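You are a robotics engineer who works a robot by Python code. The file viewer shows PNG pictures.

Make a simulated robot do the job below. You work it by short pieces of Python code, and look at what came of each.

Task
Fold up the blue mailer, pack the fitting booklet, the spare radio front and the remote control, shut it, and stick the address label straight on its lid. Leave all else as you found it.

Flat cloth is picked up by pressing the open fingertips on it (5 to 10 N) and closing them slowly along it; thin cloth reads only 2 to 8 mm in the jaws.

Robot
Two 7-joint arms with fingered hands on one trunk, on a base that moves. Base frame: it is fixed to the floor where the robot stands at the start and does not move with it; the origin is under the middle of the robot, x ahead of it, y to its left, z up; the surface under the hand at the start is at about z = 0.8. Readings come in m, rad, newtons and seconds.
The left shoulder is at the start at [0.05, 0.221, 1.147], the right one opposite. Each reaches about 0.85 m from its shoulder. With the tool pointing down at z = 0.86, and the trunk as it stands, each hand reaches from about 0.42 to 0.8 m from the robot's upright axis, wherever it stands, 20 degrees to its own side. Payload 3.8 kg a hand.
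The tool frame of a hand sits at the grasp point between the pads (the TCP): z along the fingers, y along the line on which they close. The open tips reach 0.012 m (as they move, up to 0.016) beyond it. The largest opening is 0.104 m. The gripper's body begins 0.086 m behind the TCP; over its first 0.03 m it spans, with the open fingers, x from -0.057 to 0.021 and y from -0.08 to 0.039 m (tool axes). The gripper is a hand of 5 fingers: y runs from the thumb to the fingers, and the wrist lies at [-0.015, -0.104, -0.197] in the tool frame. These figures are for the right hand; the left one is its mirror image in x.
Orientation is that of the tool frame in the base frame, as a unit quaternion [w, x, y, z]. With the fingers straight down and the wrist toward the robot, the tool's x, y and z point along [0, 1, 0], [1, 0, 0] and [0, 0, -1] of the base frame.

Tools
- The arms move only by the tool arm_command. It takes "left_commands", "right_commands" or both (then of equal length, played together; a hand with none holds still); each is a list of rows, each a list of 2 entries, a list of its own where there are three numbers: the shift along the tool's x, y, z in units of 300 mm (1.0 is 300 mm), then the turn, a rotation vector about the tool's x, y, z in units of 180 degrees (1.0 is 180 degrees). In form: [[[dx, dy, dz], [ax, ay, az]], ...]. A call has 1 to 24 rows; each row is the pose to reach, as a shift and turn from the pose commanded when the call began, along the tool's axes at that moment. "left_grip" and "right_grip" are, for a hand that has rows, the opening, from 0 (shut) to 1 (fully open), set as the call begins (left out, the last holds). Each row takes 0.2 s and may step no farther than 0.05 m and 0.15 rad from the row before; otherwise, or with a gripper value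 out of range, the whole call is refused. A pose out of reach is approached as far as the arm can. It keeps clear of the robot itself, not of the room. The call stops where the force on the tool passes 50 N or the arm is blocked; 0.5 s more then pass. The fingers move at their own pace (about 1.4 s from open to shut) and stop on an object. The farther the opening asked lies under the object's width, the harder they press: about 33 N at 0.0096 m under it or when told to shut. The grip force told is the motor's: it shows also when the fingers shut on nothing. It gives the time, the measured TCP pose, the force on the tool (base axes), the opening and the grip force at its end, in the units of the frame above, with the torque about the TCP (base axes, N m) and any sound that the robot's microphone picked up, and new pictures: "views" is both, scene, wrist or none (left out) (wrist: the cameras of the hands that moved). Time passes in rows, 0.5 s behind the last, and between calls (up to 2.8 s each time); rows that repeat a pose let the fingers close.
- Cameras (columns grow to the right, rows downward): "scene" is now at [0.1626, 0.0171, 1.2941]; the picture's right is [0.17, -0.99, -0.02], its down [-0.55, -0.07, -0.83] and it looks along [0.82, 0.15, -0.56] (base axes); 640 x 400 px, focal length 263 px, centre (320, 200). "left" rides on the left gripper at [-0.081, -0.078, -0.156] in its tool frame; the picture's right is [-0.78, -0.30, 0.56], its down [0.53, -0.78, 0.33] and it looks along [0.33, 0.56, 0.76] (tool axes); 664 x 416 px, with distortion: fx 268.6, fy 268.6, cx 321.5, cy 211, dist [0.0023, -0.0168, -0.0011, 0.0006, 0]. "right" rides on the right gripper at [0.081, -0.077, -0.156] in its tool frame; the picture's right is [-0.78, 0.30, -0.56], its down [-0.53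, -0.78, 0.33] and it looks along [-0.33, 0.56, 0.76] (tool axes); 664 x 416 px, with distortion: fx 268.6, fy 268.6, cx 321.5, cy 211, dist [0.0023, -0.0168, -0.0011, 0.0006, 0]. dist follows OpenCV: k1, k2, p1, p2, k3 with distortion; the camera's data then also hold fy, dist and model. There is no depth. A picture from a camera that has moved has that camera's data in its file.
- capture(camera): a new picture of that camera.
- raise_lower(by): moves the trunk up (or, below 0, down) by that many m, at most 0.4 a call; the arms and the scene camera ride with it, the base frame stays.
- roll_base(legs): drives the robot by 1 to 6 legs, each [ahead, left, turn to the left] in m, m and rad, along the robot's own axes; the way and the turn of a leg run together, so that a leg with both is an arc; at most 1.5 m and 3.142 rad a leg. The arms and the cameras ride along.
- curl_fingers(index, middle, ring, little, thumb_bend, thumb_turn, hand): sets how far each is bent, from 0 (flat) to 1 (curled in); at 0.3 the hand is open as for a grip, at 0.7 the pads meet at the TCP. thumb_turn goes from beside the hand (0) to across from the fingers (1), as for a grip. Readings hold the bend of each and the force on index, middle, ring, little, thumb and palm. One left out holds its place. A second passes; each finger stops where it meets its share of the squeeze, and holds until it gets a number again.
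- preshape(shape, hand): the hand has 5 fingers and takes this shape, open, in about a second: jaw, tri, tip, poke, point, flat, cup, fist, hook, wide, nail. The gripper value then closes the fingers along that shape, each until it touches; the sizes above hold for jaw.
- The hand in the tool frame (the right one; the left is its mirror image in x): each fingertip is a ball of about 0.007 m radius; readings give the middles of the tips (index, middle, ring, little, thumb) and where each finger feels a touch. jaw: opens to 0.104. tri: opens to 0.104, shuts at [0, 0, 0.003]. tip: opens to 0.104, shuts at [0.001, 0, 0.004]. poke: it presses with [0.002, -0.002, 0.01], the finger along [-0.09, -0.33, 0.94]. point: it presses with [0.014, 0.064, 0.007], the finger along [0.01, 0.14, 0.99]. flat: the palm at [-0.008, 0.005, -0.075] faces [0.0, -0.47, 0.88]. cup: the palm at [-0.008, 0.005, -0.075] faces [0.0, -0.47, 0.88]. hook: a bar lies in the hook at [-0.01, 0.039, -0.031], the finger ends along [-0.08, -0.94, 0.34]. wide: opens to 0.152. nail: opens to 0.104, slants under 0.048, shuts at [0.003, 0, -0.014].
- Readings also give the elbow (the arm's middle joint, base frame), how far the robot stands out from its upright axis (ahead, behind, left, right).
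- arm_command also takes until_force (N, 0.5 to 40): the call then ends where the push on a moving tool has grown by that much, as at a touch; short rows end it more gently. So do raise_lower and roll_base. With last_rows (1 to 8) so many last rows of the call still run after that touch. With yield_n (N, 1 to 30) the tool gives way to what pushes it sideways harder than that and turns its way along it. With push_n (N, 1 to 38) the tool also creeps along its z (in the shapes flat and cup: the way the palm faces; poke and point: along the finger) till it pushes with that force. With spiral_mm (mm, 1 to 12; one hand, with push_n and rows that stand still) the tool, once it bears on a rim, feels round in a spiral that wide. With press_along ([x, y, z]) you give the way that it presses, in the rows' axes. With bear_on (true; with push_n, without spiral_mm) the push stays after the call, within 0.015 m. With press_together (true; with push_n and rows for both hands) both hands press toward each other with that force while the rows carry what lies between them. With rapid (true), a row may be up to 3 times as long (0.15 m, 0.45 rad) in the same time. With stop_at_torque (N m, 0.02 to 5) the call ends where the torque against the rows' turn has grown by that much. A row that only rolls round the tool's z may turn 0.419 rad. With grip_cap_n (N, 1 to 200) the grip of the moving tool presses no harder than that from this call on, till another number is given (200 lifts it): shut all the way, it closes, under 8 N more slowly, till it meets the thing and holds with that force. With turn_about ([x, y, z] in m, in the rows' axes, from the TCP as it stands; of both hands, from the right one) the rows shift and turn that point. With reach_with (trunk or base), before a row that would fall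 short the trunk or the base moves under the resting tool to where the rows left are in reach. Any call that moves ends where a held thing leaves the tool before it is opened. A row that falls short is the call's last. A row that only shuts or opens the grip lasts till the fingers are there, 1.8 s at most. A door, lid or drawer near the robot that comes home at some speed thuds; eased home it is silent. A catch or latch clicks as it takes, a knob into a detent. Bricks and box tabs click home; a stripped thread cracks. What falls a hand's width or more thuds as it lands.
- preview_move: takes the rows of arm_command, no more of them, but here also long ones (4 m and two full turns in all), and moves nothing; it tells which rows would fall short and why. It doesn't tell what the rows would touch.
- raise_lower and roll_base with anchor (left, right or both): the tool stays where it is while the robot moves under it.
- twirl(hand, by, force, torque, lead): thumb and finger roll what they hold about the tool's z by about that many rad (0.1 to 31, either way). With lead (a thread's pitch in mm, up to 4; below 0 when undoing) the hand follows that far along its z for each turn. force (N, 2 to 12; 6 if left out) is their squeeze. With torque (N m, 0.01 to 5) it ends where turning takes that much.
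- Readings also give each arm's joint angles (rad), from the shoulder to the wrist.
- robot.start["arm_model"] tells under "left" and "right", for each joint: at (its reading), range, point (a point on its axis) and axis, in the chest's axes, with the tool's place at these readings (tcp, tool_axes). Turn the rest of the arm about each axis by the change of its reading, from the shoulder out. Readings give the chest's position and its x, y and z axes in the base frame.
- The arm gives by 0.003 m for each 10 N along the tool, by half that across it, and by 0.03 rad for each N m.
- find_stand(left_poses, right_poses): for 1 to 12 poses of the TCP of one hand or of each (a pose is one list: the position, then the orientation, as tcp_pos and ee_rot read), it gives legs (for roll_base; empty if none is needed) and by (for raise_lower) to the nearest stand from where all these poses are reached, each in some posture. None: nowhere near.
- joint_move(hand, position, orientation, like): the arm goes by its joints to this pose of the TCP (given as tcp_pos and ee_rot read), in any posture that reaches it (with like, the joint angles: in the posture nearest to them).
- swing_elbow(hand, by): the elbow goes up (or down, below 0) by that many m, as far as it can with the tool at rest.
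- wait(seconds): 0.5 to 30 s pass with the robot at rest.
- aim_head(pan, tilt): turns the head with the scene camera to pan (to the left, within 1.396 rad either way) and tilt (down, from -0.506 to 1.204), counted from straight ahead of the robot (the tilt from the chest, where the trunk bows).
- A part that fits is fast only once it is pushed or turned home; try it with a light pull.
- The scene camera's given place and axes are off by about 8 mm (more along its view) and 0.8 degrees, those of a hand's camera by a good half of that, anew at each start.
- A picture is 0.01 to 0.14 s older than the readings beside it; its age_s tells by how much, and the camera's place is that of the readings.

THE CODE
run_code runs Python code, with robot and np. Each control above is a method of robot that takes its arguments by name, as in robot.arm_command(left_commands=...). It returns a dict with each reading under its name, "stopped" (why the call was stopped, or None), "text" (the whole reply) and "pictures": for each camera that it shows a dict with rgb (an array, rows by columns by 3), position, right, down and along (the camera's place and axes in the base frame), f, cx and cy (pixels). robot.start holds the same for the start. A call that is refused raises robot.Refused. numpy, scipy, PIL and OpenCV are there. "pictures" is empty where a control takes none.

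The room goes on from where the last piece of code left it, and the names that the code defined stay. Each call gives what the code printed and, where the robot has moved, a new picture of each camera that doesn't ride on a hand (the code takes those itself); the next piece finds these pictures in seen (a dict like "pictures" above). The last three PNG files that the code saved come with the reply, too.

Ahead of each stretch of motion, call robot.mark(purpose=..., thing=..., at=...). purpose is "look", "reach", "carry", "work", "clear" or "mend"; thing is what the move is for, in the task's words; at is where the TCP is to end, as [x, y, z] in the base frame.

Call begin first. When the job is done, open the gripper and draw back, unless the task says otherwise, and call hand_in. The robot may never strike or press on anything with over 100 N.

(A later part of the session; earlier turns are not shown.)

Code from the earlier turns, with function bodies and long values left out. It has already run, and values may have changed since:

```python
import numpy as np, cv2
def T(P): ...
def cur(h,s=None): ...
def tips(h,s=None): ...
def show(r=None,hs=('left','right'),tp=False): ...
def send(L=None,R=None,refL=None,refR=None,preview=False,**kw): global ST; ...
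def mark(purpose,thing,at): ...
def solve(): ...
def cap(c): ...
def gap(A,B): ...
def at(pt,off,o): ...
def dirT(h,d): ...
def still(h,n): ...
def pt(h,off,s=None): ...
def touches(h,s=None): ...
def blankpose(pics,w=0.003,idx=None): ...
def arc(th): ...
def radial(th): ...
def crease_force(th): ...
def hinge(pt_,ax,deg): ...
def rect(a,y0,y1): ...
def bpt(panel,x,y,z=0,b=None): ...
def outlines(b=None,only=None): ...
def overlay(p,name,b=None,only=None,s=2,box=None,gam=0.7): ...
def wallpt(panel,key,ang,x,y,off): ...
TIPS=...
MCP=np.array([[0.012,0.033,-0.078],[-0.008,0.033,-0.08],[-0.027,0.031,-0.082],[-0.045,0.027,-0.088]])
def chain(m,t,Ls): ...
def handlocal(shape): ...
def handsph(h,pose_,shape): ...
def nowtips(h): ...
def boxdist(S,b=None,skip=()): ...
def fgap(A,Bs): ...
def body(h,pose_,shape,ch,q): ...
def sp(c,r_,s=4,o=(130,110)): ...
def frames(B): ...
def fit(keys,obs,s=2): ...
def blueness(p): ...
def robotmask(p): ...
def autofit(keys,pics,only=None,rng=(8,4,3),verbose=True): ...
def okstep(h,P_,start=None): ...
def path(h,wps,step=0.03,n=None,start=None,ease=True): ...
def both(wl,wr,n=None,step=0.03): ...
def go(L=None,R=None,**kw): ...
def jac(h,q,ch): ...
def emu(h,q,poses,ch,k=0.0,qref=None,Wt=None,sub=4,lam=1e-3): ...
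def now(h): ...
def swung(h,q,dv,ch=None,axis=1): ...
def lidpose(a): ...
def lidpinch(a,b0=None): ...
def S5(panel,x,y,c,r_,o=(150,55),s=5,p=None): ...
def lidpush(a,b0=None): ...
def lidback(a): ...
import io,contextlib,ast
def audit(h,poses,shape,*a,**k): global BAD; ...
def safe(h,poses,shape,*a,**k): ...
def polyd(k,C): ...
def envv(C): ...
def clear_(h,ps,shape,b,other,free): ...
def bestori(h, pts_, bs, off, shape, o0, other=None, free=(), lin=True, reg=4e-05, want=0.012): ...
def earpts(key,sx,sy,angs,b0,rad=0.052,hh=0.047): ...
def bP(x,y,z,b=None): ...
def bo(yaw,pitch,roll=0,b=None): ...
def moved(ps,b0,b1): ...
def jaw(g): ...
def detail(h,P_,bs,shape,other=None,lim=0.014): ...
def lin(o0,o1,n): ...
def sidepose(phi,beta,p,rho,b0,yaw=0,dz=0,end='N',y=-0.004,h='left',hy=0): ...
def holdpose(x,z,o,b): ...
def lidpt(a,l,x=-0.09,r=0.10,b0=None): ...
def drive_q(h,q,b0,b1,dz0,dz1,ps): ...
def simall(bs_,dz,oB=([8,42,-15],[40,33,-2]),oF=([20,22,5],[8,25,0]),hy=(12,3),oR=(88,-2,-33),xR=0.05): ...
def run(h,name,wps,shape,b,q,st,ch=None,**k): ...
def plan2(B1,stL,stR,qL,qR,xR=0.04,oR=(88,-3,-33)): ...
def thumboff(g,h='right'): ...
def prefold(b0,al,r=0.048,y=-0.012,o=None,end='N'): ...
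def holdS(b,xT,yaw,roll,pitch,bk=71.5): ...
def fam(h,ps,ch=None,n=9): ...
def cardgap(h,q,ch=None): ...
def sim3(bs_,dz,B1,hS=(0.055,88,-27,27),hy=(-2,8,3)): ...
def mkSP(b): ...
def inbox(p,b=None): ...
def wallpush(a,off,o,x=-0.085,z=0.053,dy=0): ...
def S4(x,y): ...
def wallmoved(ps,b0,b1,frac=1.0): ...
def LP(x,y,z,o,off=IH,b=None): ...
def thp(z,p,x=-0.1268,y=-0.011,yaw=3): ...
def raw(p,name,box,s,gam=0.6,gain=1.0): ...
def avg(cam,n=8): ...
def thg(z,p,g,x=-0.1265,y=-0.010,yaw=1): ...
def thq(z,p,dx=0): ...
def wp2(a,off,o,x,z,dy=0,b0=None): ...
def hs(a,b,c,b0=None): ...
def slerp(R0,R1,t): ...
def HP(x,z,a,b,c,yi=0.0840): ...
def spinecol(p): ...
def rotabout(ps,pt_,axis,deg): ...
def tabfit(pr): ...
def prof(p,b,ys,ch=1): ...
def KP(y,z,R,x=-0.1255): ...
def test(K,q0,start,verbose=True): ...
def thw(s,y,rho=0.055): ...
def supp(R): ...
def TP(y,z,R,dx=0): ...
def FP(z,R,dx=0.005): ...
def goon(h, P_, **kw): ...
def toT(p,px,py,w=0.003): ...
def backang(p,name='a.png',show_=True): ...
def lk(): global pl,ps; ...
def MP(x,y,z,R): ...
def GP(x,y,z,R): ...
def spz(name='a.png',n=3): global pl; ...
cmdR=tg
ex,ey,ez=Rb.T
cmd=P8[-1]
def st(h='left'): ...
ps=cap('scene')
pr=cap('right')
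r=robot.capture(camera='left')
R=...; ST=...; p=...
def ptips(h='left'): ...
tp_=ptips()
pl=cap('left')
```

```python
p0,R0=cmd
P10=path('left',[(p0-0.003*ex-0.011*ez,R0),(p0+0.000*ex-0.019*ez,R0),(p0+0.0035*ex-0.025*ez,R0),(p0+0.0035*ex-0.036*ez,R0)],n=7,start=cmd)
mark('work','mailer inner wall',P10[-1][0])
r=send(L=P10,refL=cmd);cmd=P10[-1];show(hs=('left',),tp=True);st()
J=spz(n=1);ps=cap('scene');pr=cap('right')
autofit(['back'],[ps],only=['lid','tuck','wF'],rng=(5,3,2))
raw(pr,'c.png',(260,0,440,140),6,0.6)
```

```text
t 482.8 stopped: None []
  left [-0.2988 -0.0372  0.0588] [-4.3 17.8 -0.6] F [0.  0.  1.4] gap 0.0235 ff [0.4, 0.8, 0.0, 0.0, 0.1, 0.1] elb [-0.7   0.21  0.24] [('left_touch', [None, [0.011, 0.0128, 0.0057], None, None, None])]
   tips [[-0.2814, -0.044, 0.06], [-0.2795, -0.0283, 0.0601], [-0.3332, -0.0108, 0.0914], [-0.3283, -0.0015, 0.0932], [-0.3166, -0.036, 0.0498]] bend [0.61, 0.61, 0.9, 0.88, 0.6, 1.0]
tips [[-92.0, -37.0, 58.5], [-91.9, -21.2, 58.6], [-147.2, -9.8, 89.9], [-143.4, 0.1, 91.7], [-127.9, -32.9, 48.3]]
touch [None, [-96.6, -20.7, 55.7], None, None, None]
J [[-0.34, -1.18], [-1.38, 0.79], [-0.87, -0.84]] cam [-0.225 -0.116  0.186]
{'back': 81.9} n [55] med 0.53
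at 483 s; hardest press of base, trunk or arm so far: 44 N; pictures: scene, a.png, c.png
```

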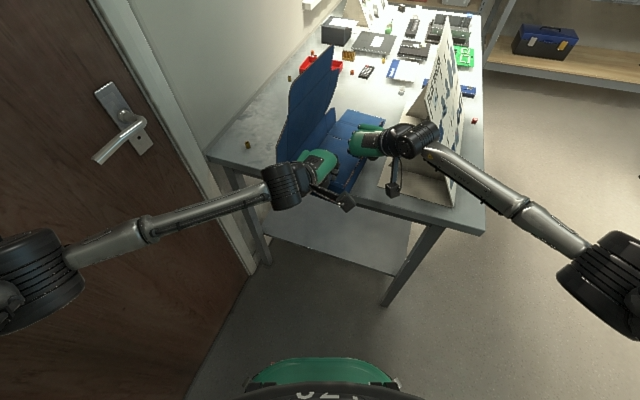

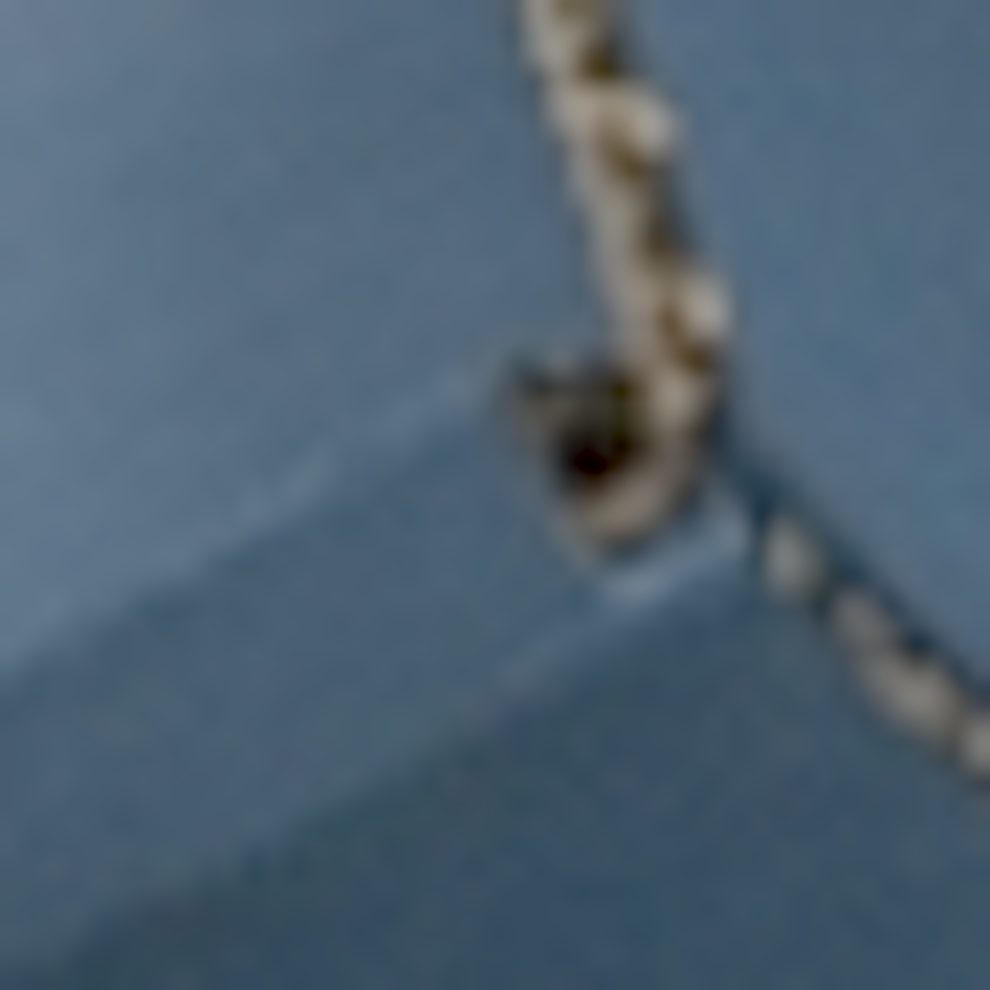

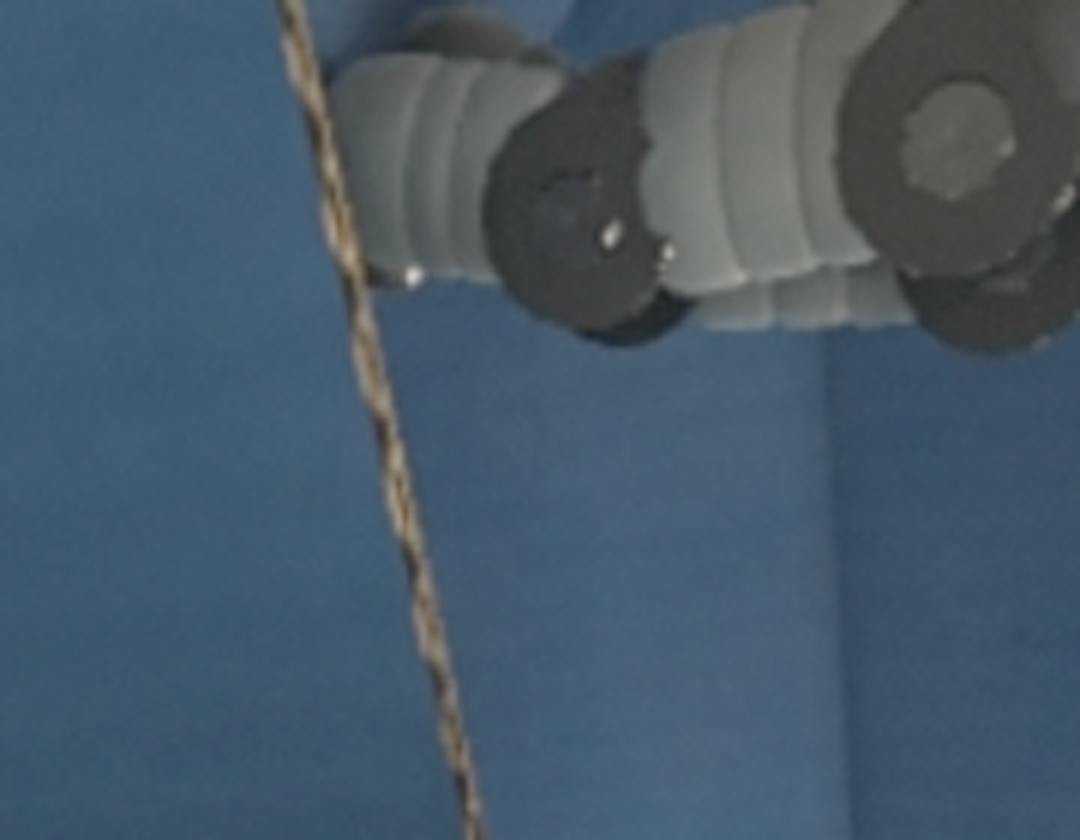

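```python
ST=robot.wait(seconds=1.5);show(hs=('left',),tp=True);st()
p,R=cur('left');tl=np.array([(t-p)@R for t in tips('left')]);print(tl.round(4))
for i in (2,3):
    c=chain(MCP[i],tl[i]*[-1,1,1],np.array([0.044,0.025,0.02])*(0.85 if i==3 else 1));print(np.round(c,4).tolist(),[(inbox(p+R@(q*[-1,1,1]))*1000).round().tolist() for q in c])
pl=cap('left');raw(pl,'a.png',(200,140,440,330),5,0.5);ps=cap('scene');raw(ps,'b.png',(270,120,380,210),9,0.6)
```

```text
t 484.3 stopped: None []
  left [-0.2989 -0.0373  0.0587] [-4.3 17.7 -0.5] F [ 0.9 -0.   1.6] gap 0.0235 ff [0.3, 0.8, 0.0, 0.0, 0.2, 0.0] elb [-0.7   0.21  0.24] [('left_mean force', [0.26, -0.29, 1.3]), ('left_touch', [None, [0.0106, 0.0132, 0.0054], None, None, None])]
   tips [[-0.2815, -0.0441, 0.0599], [-0.2796, -0.0284, 0.0599], [-0.3319, -0.0115, 0.1039], [-0.3295, -0.0003, 0.1033], [-0.3167, -0.036, 0.0497]] bend [0.61, 0.61, 0.95, 0.93, 0.6, 1.0]
tips [[-92.1, -37.1, 58.4], [-92.0, -21.3, 58.4], [-145.8, -10.3, 102.4], [-144.7, 1.1, 101.8], [-128.0, -33.0, 48.2]]
touch [None, [-96.4, -21.1, 56.0], None, None, None]
[[-0.0055  0.0174  0.0044]
 [ 0.0103  0.0181  0.0044]
 [ 0.0228 -0.0193 -0.0538]
 [ 0.0342 -0.018  -0.0529]
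 [ 0.     -0.0197  0.0031]]
[[-0.027, 0.031, -0.082], [-0.0249, 0.0183, -0.0399], [-0.0236, -0.0067, -0.0384], [-0.0228, -0.0193, -0.0538]] [[-107.0, -4.0, 145.0], [-106.0, -7.0, 101.0], [-129.0, -9.0, 92.0], [-146.0, -10.0, 102.0]]
[[-0.045, 0.027, -0.088], [-0.0396, 0.0178, -0.0517], [-0.0364, -0.0025, -0.0455], [-0.0342, -0.018, -0.0529]] [[-113.0, 14.0, 149.0], [-110.0, 8.0, 112.0], [-128.0, 4.0, 99.0], [-145.0, 1.0, 102.0]]
at 484 s; hardest press of base, trunk or arm so far: 44 N; pictures: scene, a.png, b.png
```

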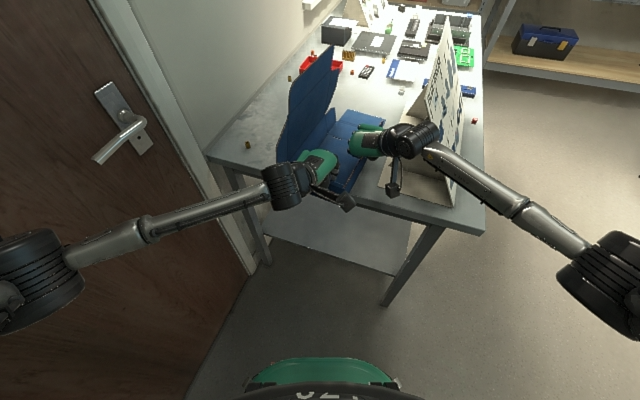

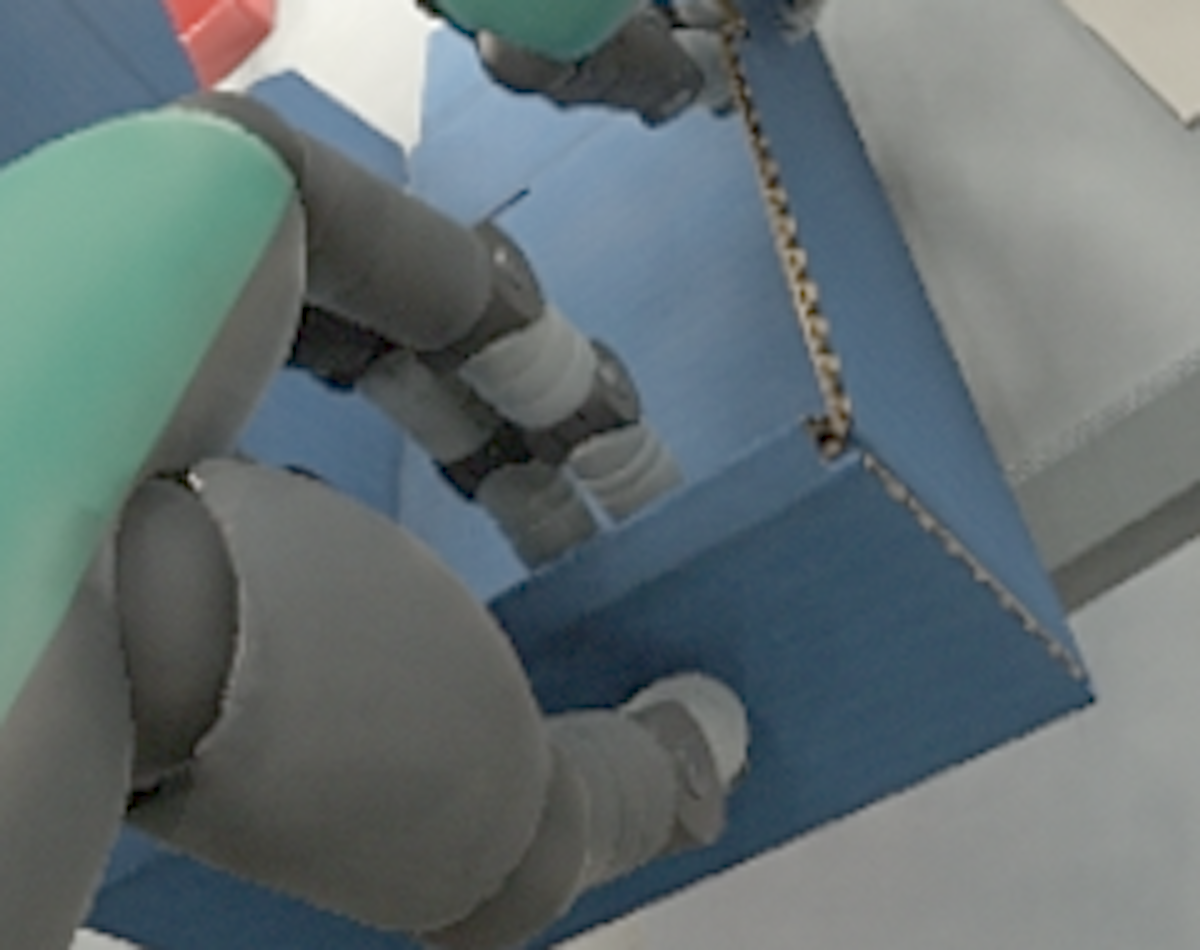

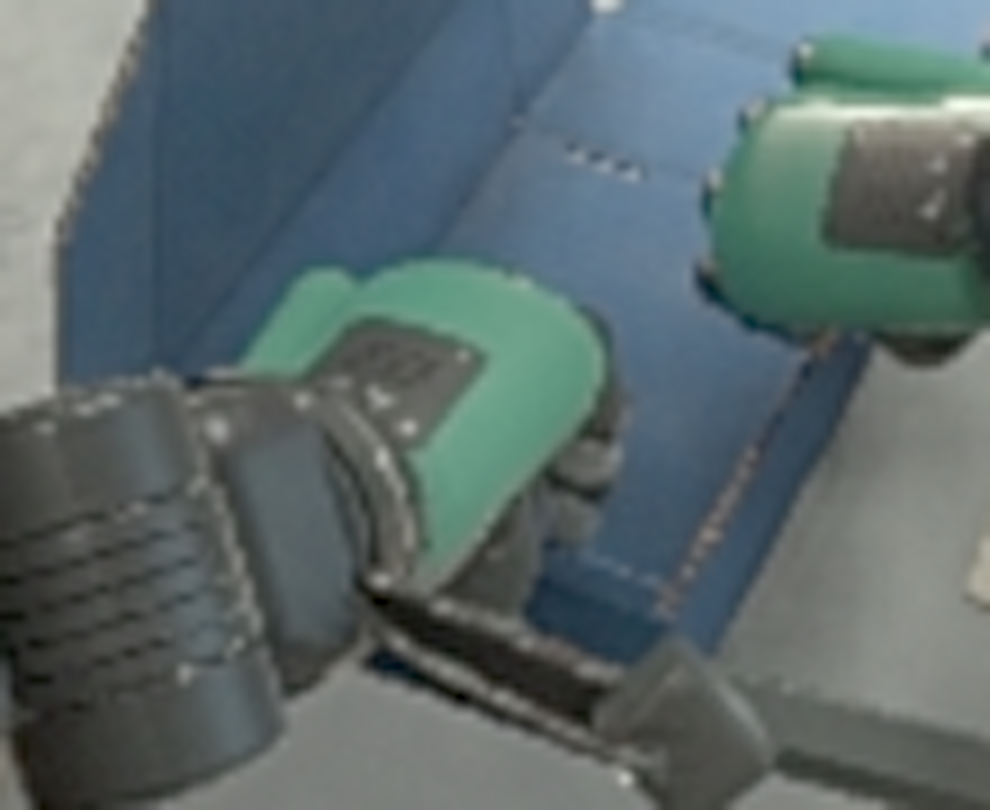

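```python
TH=tl[4].copy();R90=hs(90,0,-88);yy=-0.022
P11=path('left',[at(bP(-0.1275,-0.028,0.052),TH,hs(81,0,-88)),at(bP(-0.1275,yy,0.054),TH,R90)],n=4,start=cmd)
P12=path('left',[at(bP(-0.1275,yy,0.028),TH,R90)],n=6,start=P11[-1])
_=audit('left',P11+P12,tl*[-1,1,1],other=now('right'),skip=('sN','s1N','s2N','eFN','eBN'),lim=0.02);assert not BAD
mark('work','mailer inner wall',P12[-1][0])
r=send(L=P11+P12,refL=cmd,until_force=9);show(hs=('left',),tp=True);st()
J=spz(n=1);ps=cap('scene');pr=cap('right')
autofit(['back'],[ps],only=['lid','tuck','wF'],rng=(5,3,2))
raw(ps,'b.png',(270,120,380,210),9,0.6)
```

```text
left err 0.000 {'base': (0.018, 'f0tip', 9), 'other': (0.027, 'f0', 'mcp', 3)} min|j6| 0.93 limit j4 0.74 q [ 1.03  0.46 -1.32  1.58  0.59 -1.03  0.77]
t 487.0 stopped: stopped in row 10 (left hand): the force on the tool changed by as much as was asked; the commanded pose now lies on the row's line, as far along as the tool got []
  left [-0.2951 -0.0259  0.0426] [-4.4  0.4 -0.1] F [1.8 0.9 2.9] gap 0.0249 ff [1.0, 1.8, 1.9, 0.0, 0.5, 0.1] elb [-0.66  0.2   0.26] [('left_touch', [[-0.0061, 0.0141, 0.0074], [0.0114, 0.0144, 0.0072], [0.0283, -0.0074, -0.0427], None, [-0.0006, -0.0133, 0.0032]])]
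   tips [[-0.2761, -0.0338, 0.0386], [-0.2745, -0.0178, 0.0385], [-0.3036, 0.0006, 0.1054], [-0.3011, 0.0105, 0.1092], [-0.3148, -0.0244, 0.0394]] bend [0.6, 0.6, 1.0, 1.0, 0.6, 1.0]
tips [[-87.8, -26.2, 37.1], [-88.1, -10.2, 37.0], [-119.1, 4.9, 103.9], [-117.6, 15.0, 107.7], [-127.3, -21.2, 37.9]]
touch [[-93.3, -26.1, 33.8], [-93.6, -8.6, 34.0], [-116.3, 7.5, 83.7], None, [-120.9, -21.6, 37.8]]
J [[-0.69, -1.54], [-1.59, 0.93], [-0.81, -0.55]] cam [-0.179 -0.106  0.197]
{'back': 82.5} n [48] med 0.51
at 487 s; hardest press of base, trunk or arm so far: 44 N; pictures: scene, a.png, b.png
```

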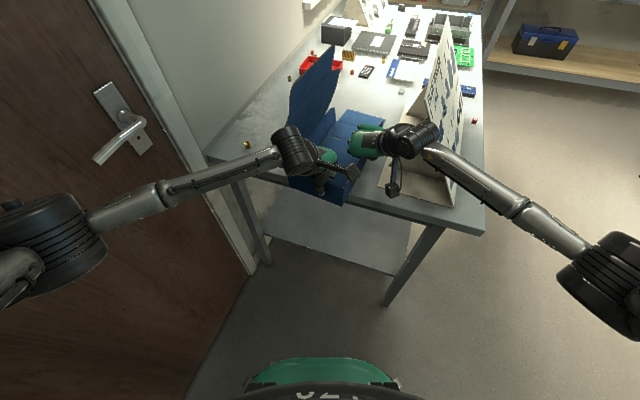

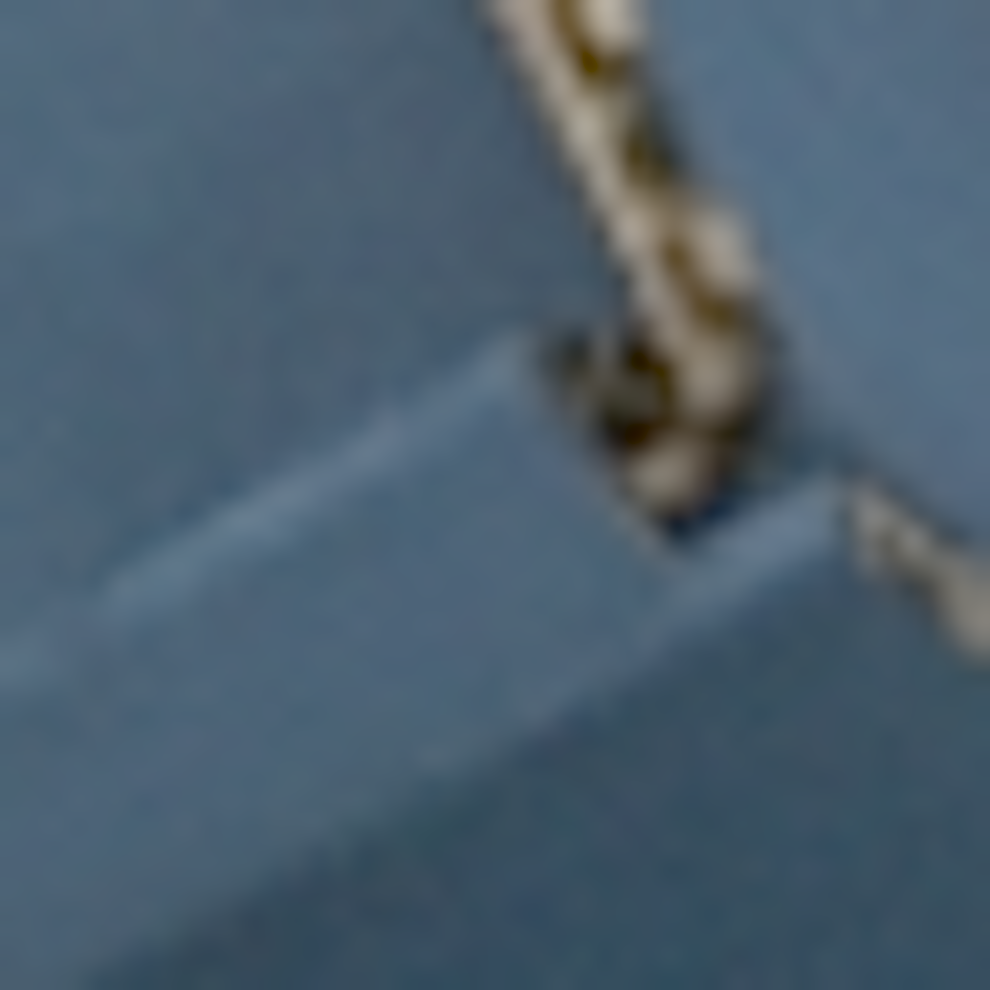

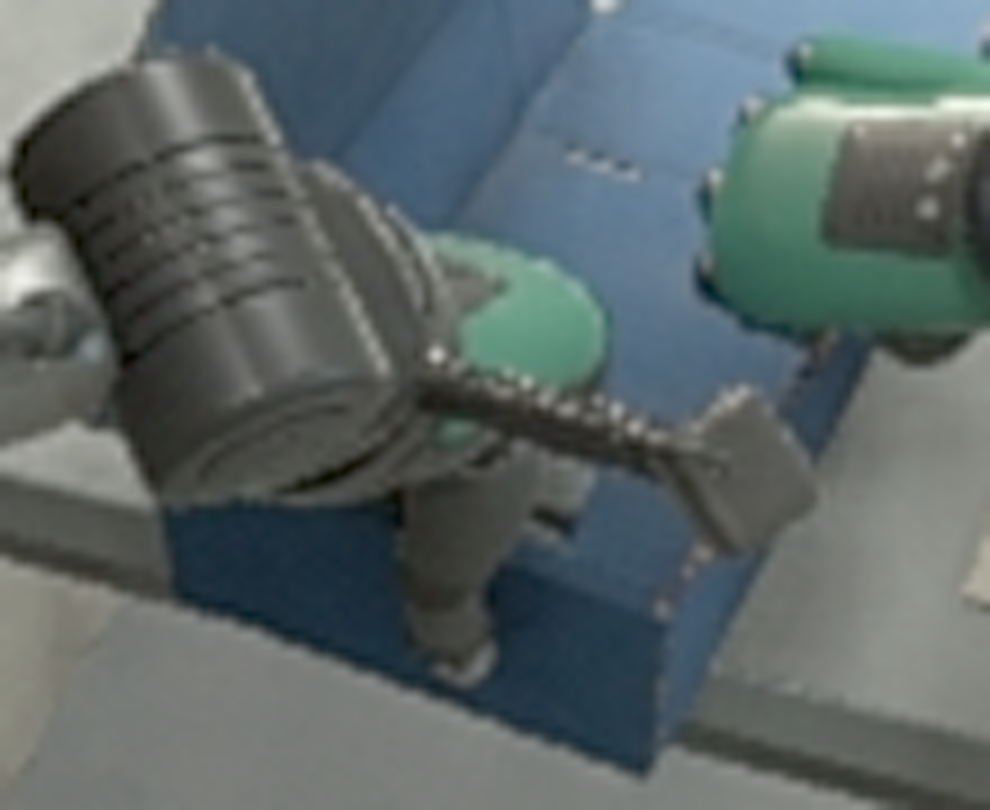

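```python
pm,Rm=cur('left');cmd=(pm,Rm)
tg=(pm-0.015*ez+0.001*ex,Rm)
r=send(L=path('left',[tg],n=4),refL=cmd);cmd=tg;show(tp=True);st()
J=spz(n=1);ps=cap('scene');pr=cap('right')
autofit(['back'],[ps],only=['lid','tuck','wF'],rng=(5,3,2))
raw(ps,'b.png',(270,120,380,210),9,0.6)
```

```text
t 487.9 stopped: stopped in row 2 (left hand): the held thing left the tool; the commanded pose is now the measured one []
  left [-0.2957 -0.0259  0.0422] [-4.5 -0.1 -0.1] F [ 0.6 -0.2  1.2] gap 0.0246 ff [0.7, 1.4, 0.0, 0.0, 0.7, 0.0] elb [-0.66  0.2   0.26] [('left_touch', [[-0.0066, 0.0142, 0.0069], [0.0114, 0.0142, 0.0073], None, None, [-0.001, -0.014, 0.0026]])]
   tips [[-0.2767, -0.0338, 0.0381], [-0.2763, -0.0172, 0.039], [-0.3039, -0.0, 0.105], [-0.3016, 0.0102, 0.1093], [-0.3154, -0.0243, 0.0391]] bend [0.6, 0.6, 1.0, 1.0, 0.6, 1.0]
  right [-0.1583 -0.0926  0.0429] [ 91.3  -0.5 -37.3] F [-0.7 -0.2  1.2] gap 0.0 ff [20.4, 7.0, 2.9, 0.1, 30.0, 0.0] elb [-0.46 -0.46  0.23] [('right_touch', [[0.0059, -0.0012, 0.0026], [-0.0094, -0.0023, 0.0027], [-0.027, -0.0034, -0.0004], None, [-0.0021, -0.0051, 0.0033]])]
   tips [[-0.1605, -0.0902, 0.0366], [-0.1488, -0.0905, 0.0462], [-0.1352, -0.0909, 0.0594], [-0.1319, -0.0902, 0.0788], [-0.1543, -0.1017, 0.0414]] bend [0.71, 0.71, 0.71, 0.72, 0.7, 1.0]
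tips [[-88.5, -26.4, 36.6], [-89.9, -9.8, 37.5], [-119.3, 4.2, 103.5], [-118.1, 14.6, 107.8], [-127.9, -21.2, 37.6]]
touch [[-93.8, -26.7, 33.8], [-94.4, -8.7, 33.4], None, None, [-122.2, -22.0, 38.1]]
J [[-0.7, -1.55], [-1.6, 0.93], [-0.79, -0.54]] cam [-0.178 -0.105  0.198]
{'back': 82.3} n [48] med 0.76
at 488 s; hardest press of base, trunk or arm so far: 44 N; pictures: scene, a.png, b.png
```

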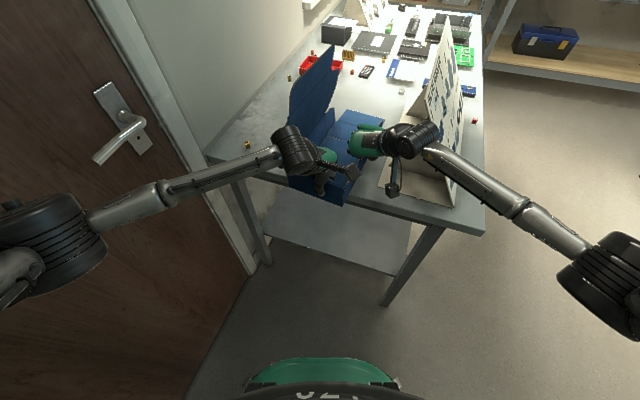

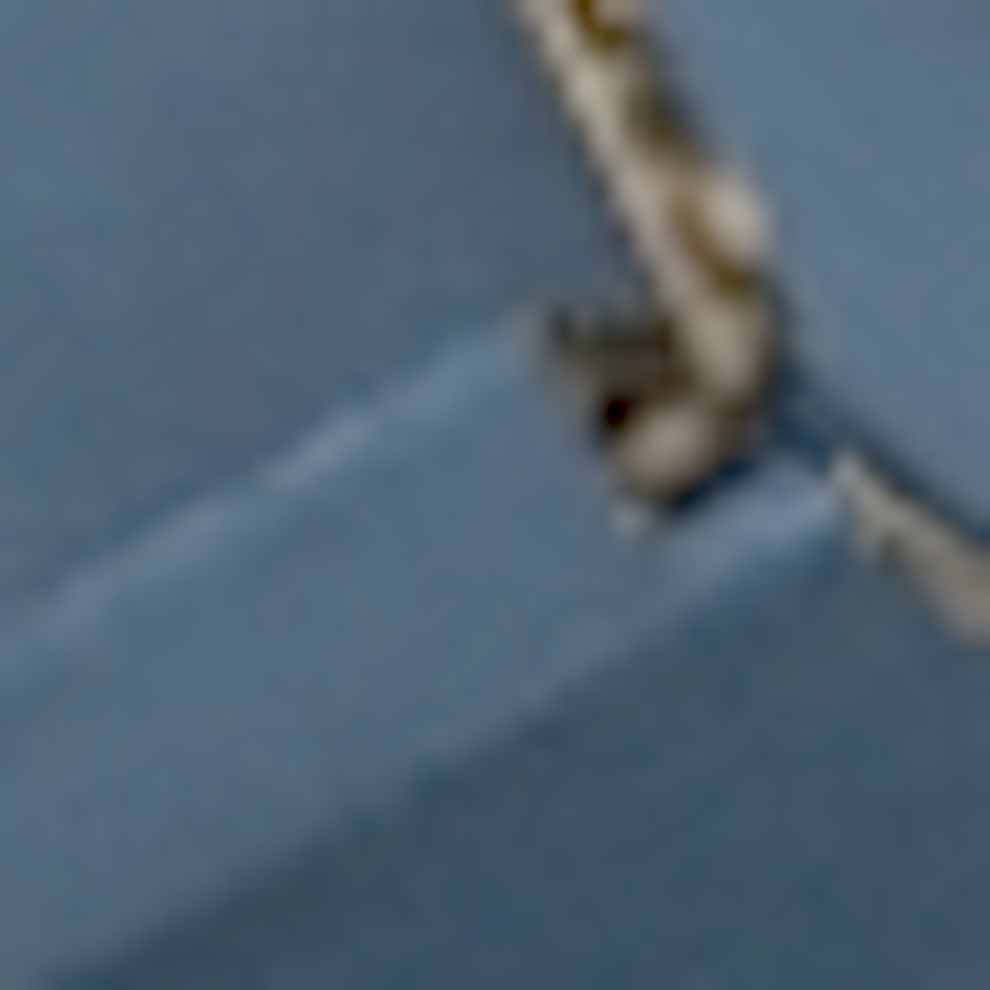

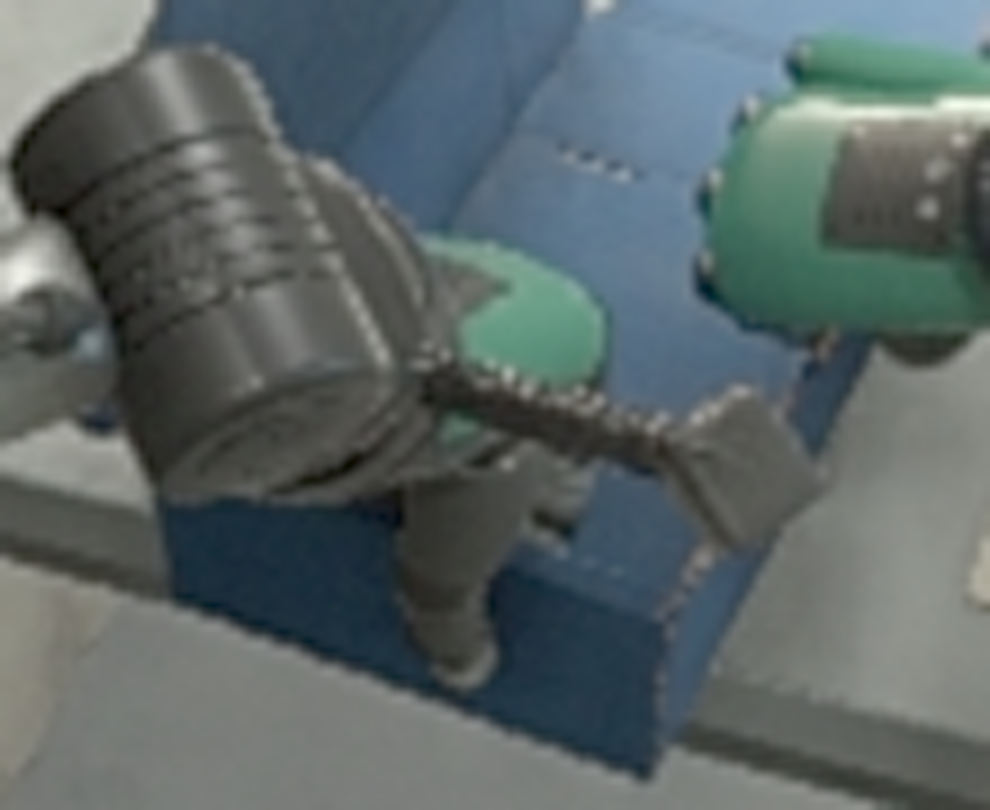

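```python
def press(dl,n=5,tries=3,**kw):
    global cmd,cmdR
    for _ in range(tries):
        pm,Rm=cur('left');pR,RR=cur('right')
        tg=(pm+dl[0]*ex+dl[1]*ez,Rm);cmdR=(pR-0.008*ez,RR)
        L=[(pm+dl[0]*ex*min(1,(i+1)/2)+dl[1]*ez*max(0,i)/(n-1),Rm) for i in range(n)]
        PR=[(pR-0.008*ez*min(1,(i+1)/2),RR) for i in range(n)]
        r=send(L=L,R=PR,**kw);cmd=tg
        if not r['stopped']: return
        print(r['stopped']);assert 'held thing' in r['stopped'];dl=(0.001,dl[1])
press((0.004,-0.016));show(tp=True);st()
J=spz(n=1);ps=cap('scene');pr=cap('right')
autofit(['back'],[ps],only=['lid','tuck','wF'],rng=(5,3,2))
raw(ps,'b.png',(270,120,380,210),9,0.6)
```

```text
t 489.3 stopped: None []
  left [-0.29   -0.0277  0.0346] [-4.5  0.1  0.5] F [-2.9 -0.1 18.1] gap 0.0275 ff [0.1, 0.1, 17.6, 0.1, 3.5, 0.0] elb [-0.65  0.19  0.26] [('left_touch', [None, None, [0.0266, -0.0089, -0.0419], None, [0.0001, -0.0167, 0.0025]])]
   tips [[-0.2709, -0.0356, 0.0305], [-0.2685, -0.0192, 0.0306], [-0.2964, -0.0018, 0.1011], [-0.2964, 0.0089, 0.1018], [-0.3133, -0.0254, 0.0312]] bend [0.61, 0.6, 1.0, 1.0, 0.59, 1.0]
  right [-0.1574 -0.0926  0.0427] [ 91.   -0.3 -37.9] F [-0.4 -0.6 10.5] gap 0.0 ff [20.5, 7.5, 3.1, 0.0, 31.7, 0.0] elb [-0.47 -0.45  0.23] [('right_touch', [[0.0061, -0.001, 0.0035], [-0.0088, -0.0019, 0.0029], [-0.0264, -0.004, 0.0014], None, [-0.002, -0.0047, 0.003]])]
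   tips [[-0.1595, -0.0901, 0.0364], [-0.148, -0.0905, 0.0461], [-0.1345, -0.091, 0.0594], [-0.1313, -0.0903, 0.0788], [-0.1534, -0.1016, 0.0412]] bend [0.71, 0.71, 0.71, 0.72, 0.7, 1.0]
tips [[-82.5, -27.5, 29.0], [-82.0, -10.9, 29.1], [-111.6, 3.2, 99.6], [-112.8, 13.9, 100.3], [-125.7, -22.1, 29.7]]
touch [None, None, [-112.2, 4.2, 75.2], None, [-119.0, -22.2, 30.6]]
J [[-0.72, -1.63], [-1.66, 0.98], [-0.87, -0.56]] cam [-0.175 -0.106  0.19 ]
{'back': 82.6} n [47] med 0.75
at 489 s; hardest press of base, trunk or arm so far: 44 N; pictures: scene, a.png, b.png
```

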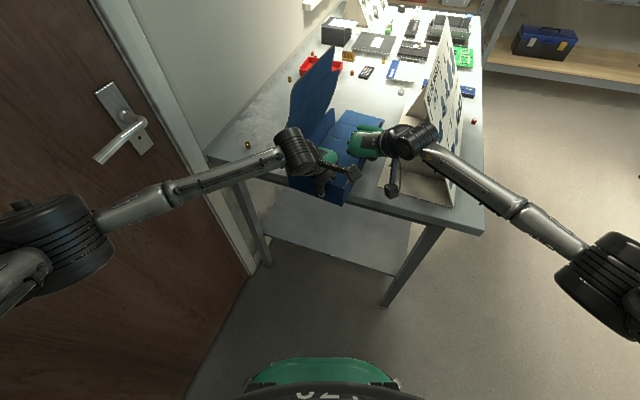

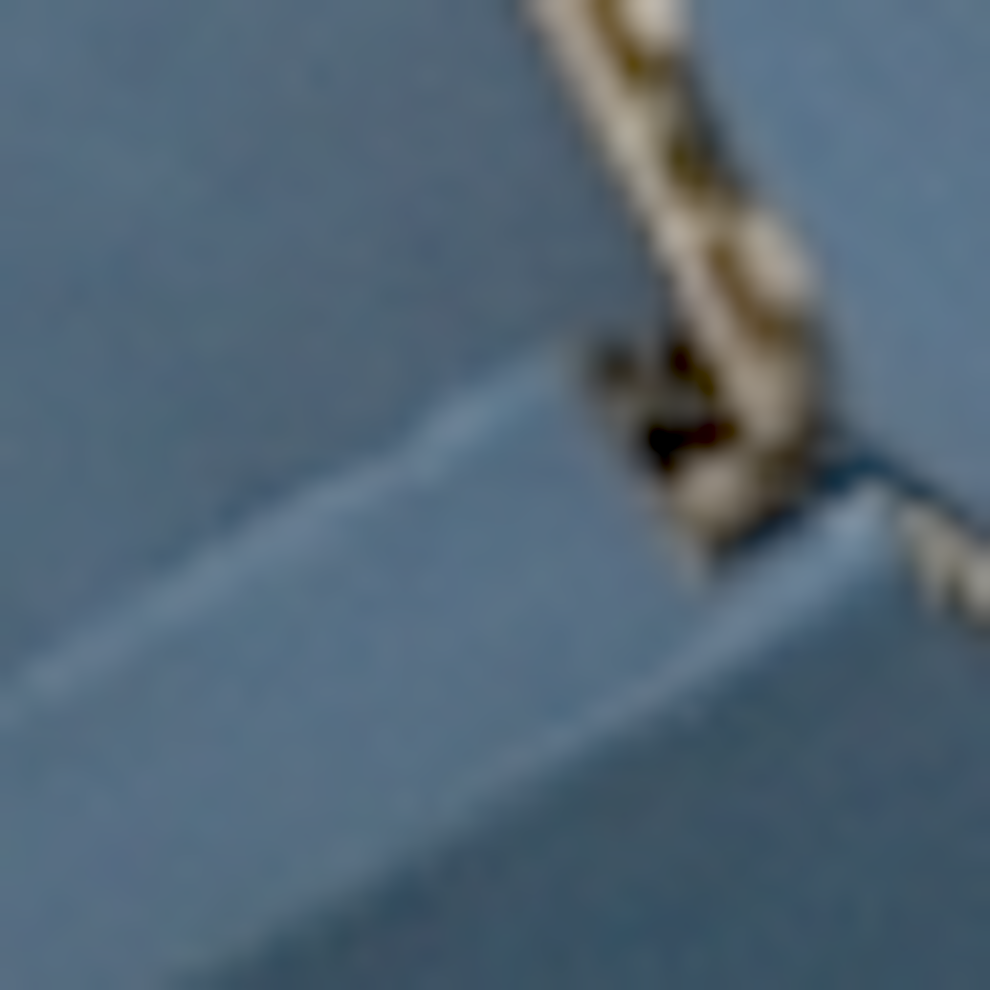

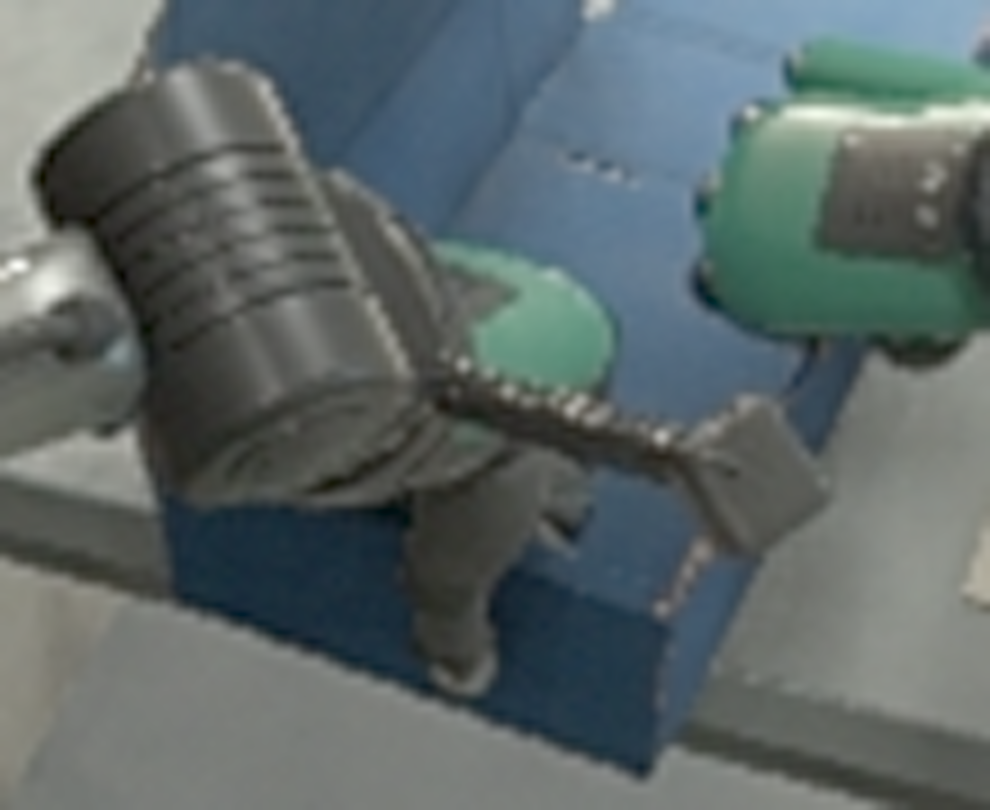

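```python
tg=(cmd[0]-0.0115*ez,cmd[1]);tR=(cmdR[0]-0.003*ez,cmdR[1])
r=send(L=path('left',[tg],n=4,start=cmd),R=path('right',[tR],n=4,start=cmdR),refL=cmd,refR=cmdR);cmd=tg;cmdR=tR;show(tp=True);st()
J=spz(n=1);ps=cap('scene');pr=cap('right')
autofit(['back'],[ps],only=['lid','tuck','wF'],rng=(5,3,2))
raw(ps,'b.png',(270,120,380,210),9,0.6)
```

```text
t 490.6 stopped: None []
  left [-0.2876 -0.0262  0.0292] [-4.8 -0.1  0.8] F [ 2.2  3.1 26.7] gap 0.0292 ff [0.1, 0.0, 24.7, 0.0, 5.1, 0.1] elb [-0.65  0.18  0.26] [('left_touch', [None, None, [0.0252, -0.0114, -0.0455], None, [-0.0002, -0.0198, 0.0036]])]
   tips [[-0.2686, -0.0341, 0.025], [-0.2662, -0.0178, 0.0252], [-0.2908, -0.0025, 0.0995], [-0.2932, 0.0093, 0.0967], [-0.3125, -0.0239, 0.0267]] bend [0.61, 0.6, 1.0, 1.0, 0.58, 1.0]
  right [-0.1575 -0.0921  0.0424] [ 91.   -0.2 -38. ] F [-0.7 -1.1 14.6] gap 0.0 ff [20.5, 7.6, 3.2, 0.0, 33.1, 0.1] elb [-0.47 -0.45  0.23] [('right_touch', [[0.0061, -0.0006, 0.0038], [-0.0088, -0.002, 0.0031], [-0.0285, -0.0039, 0.0003], None, [-0.0025, -0.0047, 0.0032]])]
   tips [[-0.1595, -0.0894, 0.0368], [-0.148, -0.0901, 0.0459], [-0.1346, -0.0905, 0.0592], [-0.1315, -0.0899, 0.0786], [-0.1535, -0.1012, 0.0409]] bend [0.71, 0.71, 0.71, 0.72, 0.7, 1.0]
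tips [[-80.4, -25.7, 23.5], [-79.8, -9.2, 23.7], [-106.0, 3.2, 98.0], [-109.6, 14.6, 95.2], [-125.2, -20.5, 25.2]]
touch [None, None, [-112.2, 4.3, 73.6], None, [-120.0, -20.7, 24.1]]
J [[-0.77, -1.7], [-1.72, 1.03], [-0.91, -0.56]] cam [-0.172 -0.105  0.186]
{'back': 82.9} n [49] med 0.8
at 491 s; hardest press of base, trunk or arm so far: 44 N; pictures: scene, a.png, b.png
```

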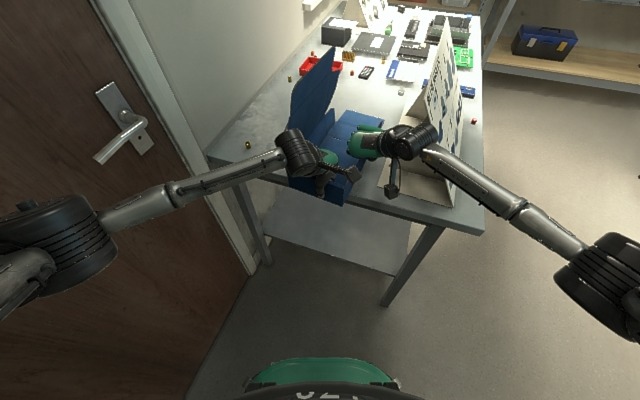

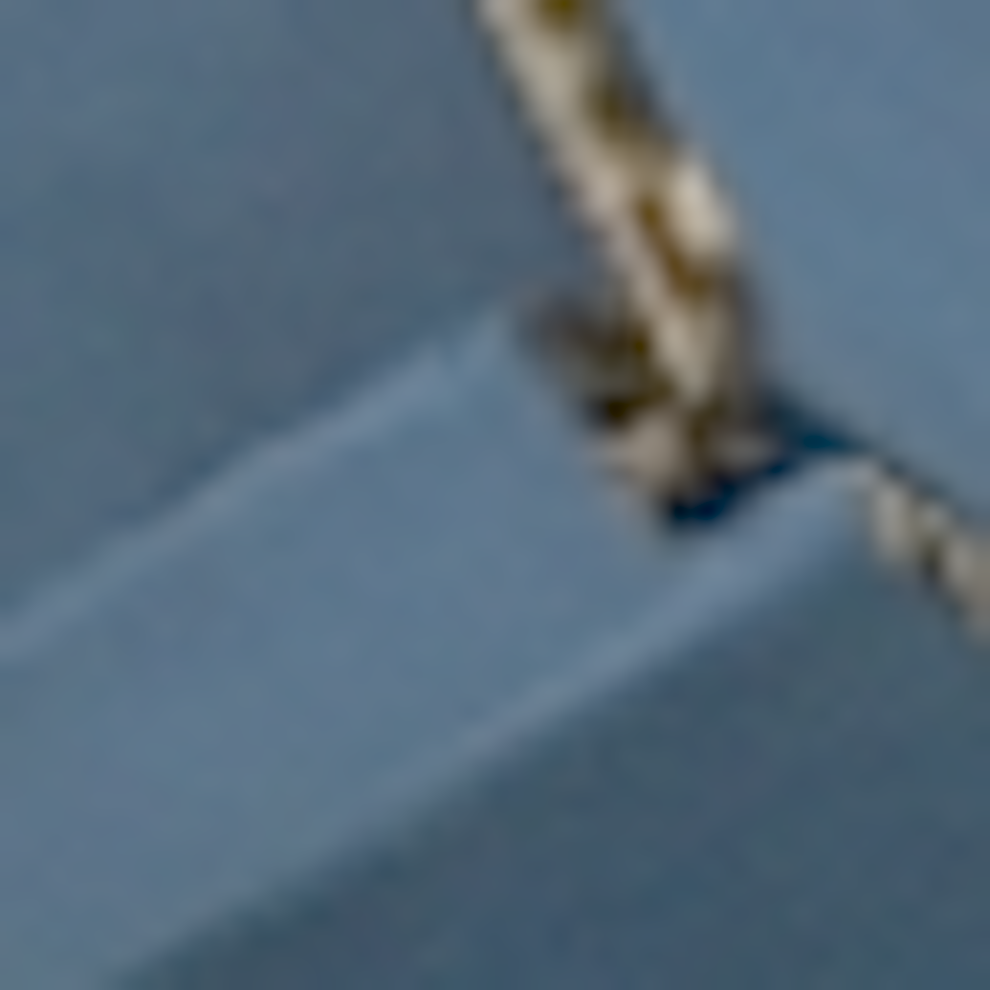

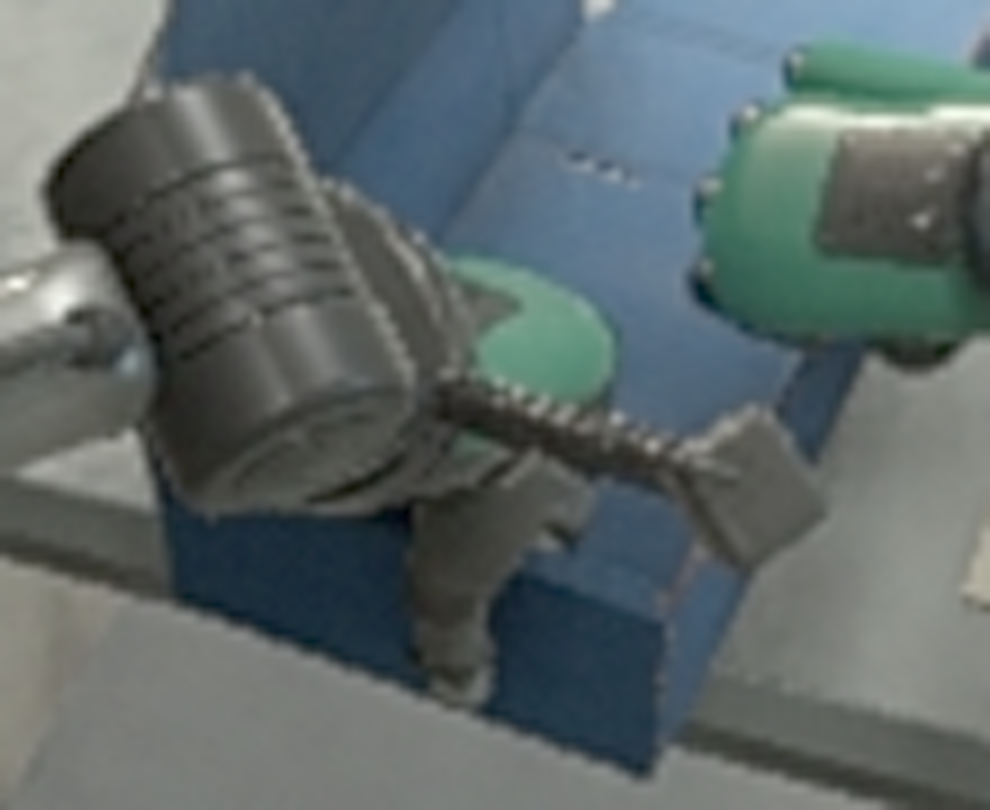

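```python
raw(pr,'c.png',(260,0,440,140),6,0.6);overlay(pl,'b.png');overlay(pr,'a.png');print(inbox(T(pr['position'])))
```

```text
[-0.11204988 -0.17183882  0.11112291]
at 491 s; hardest press of base, trunk or arm so far: 44 N; pictures: c.png, b.png, a.png
```

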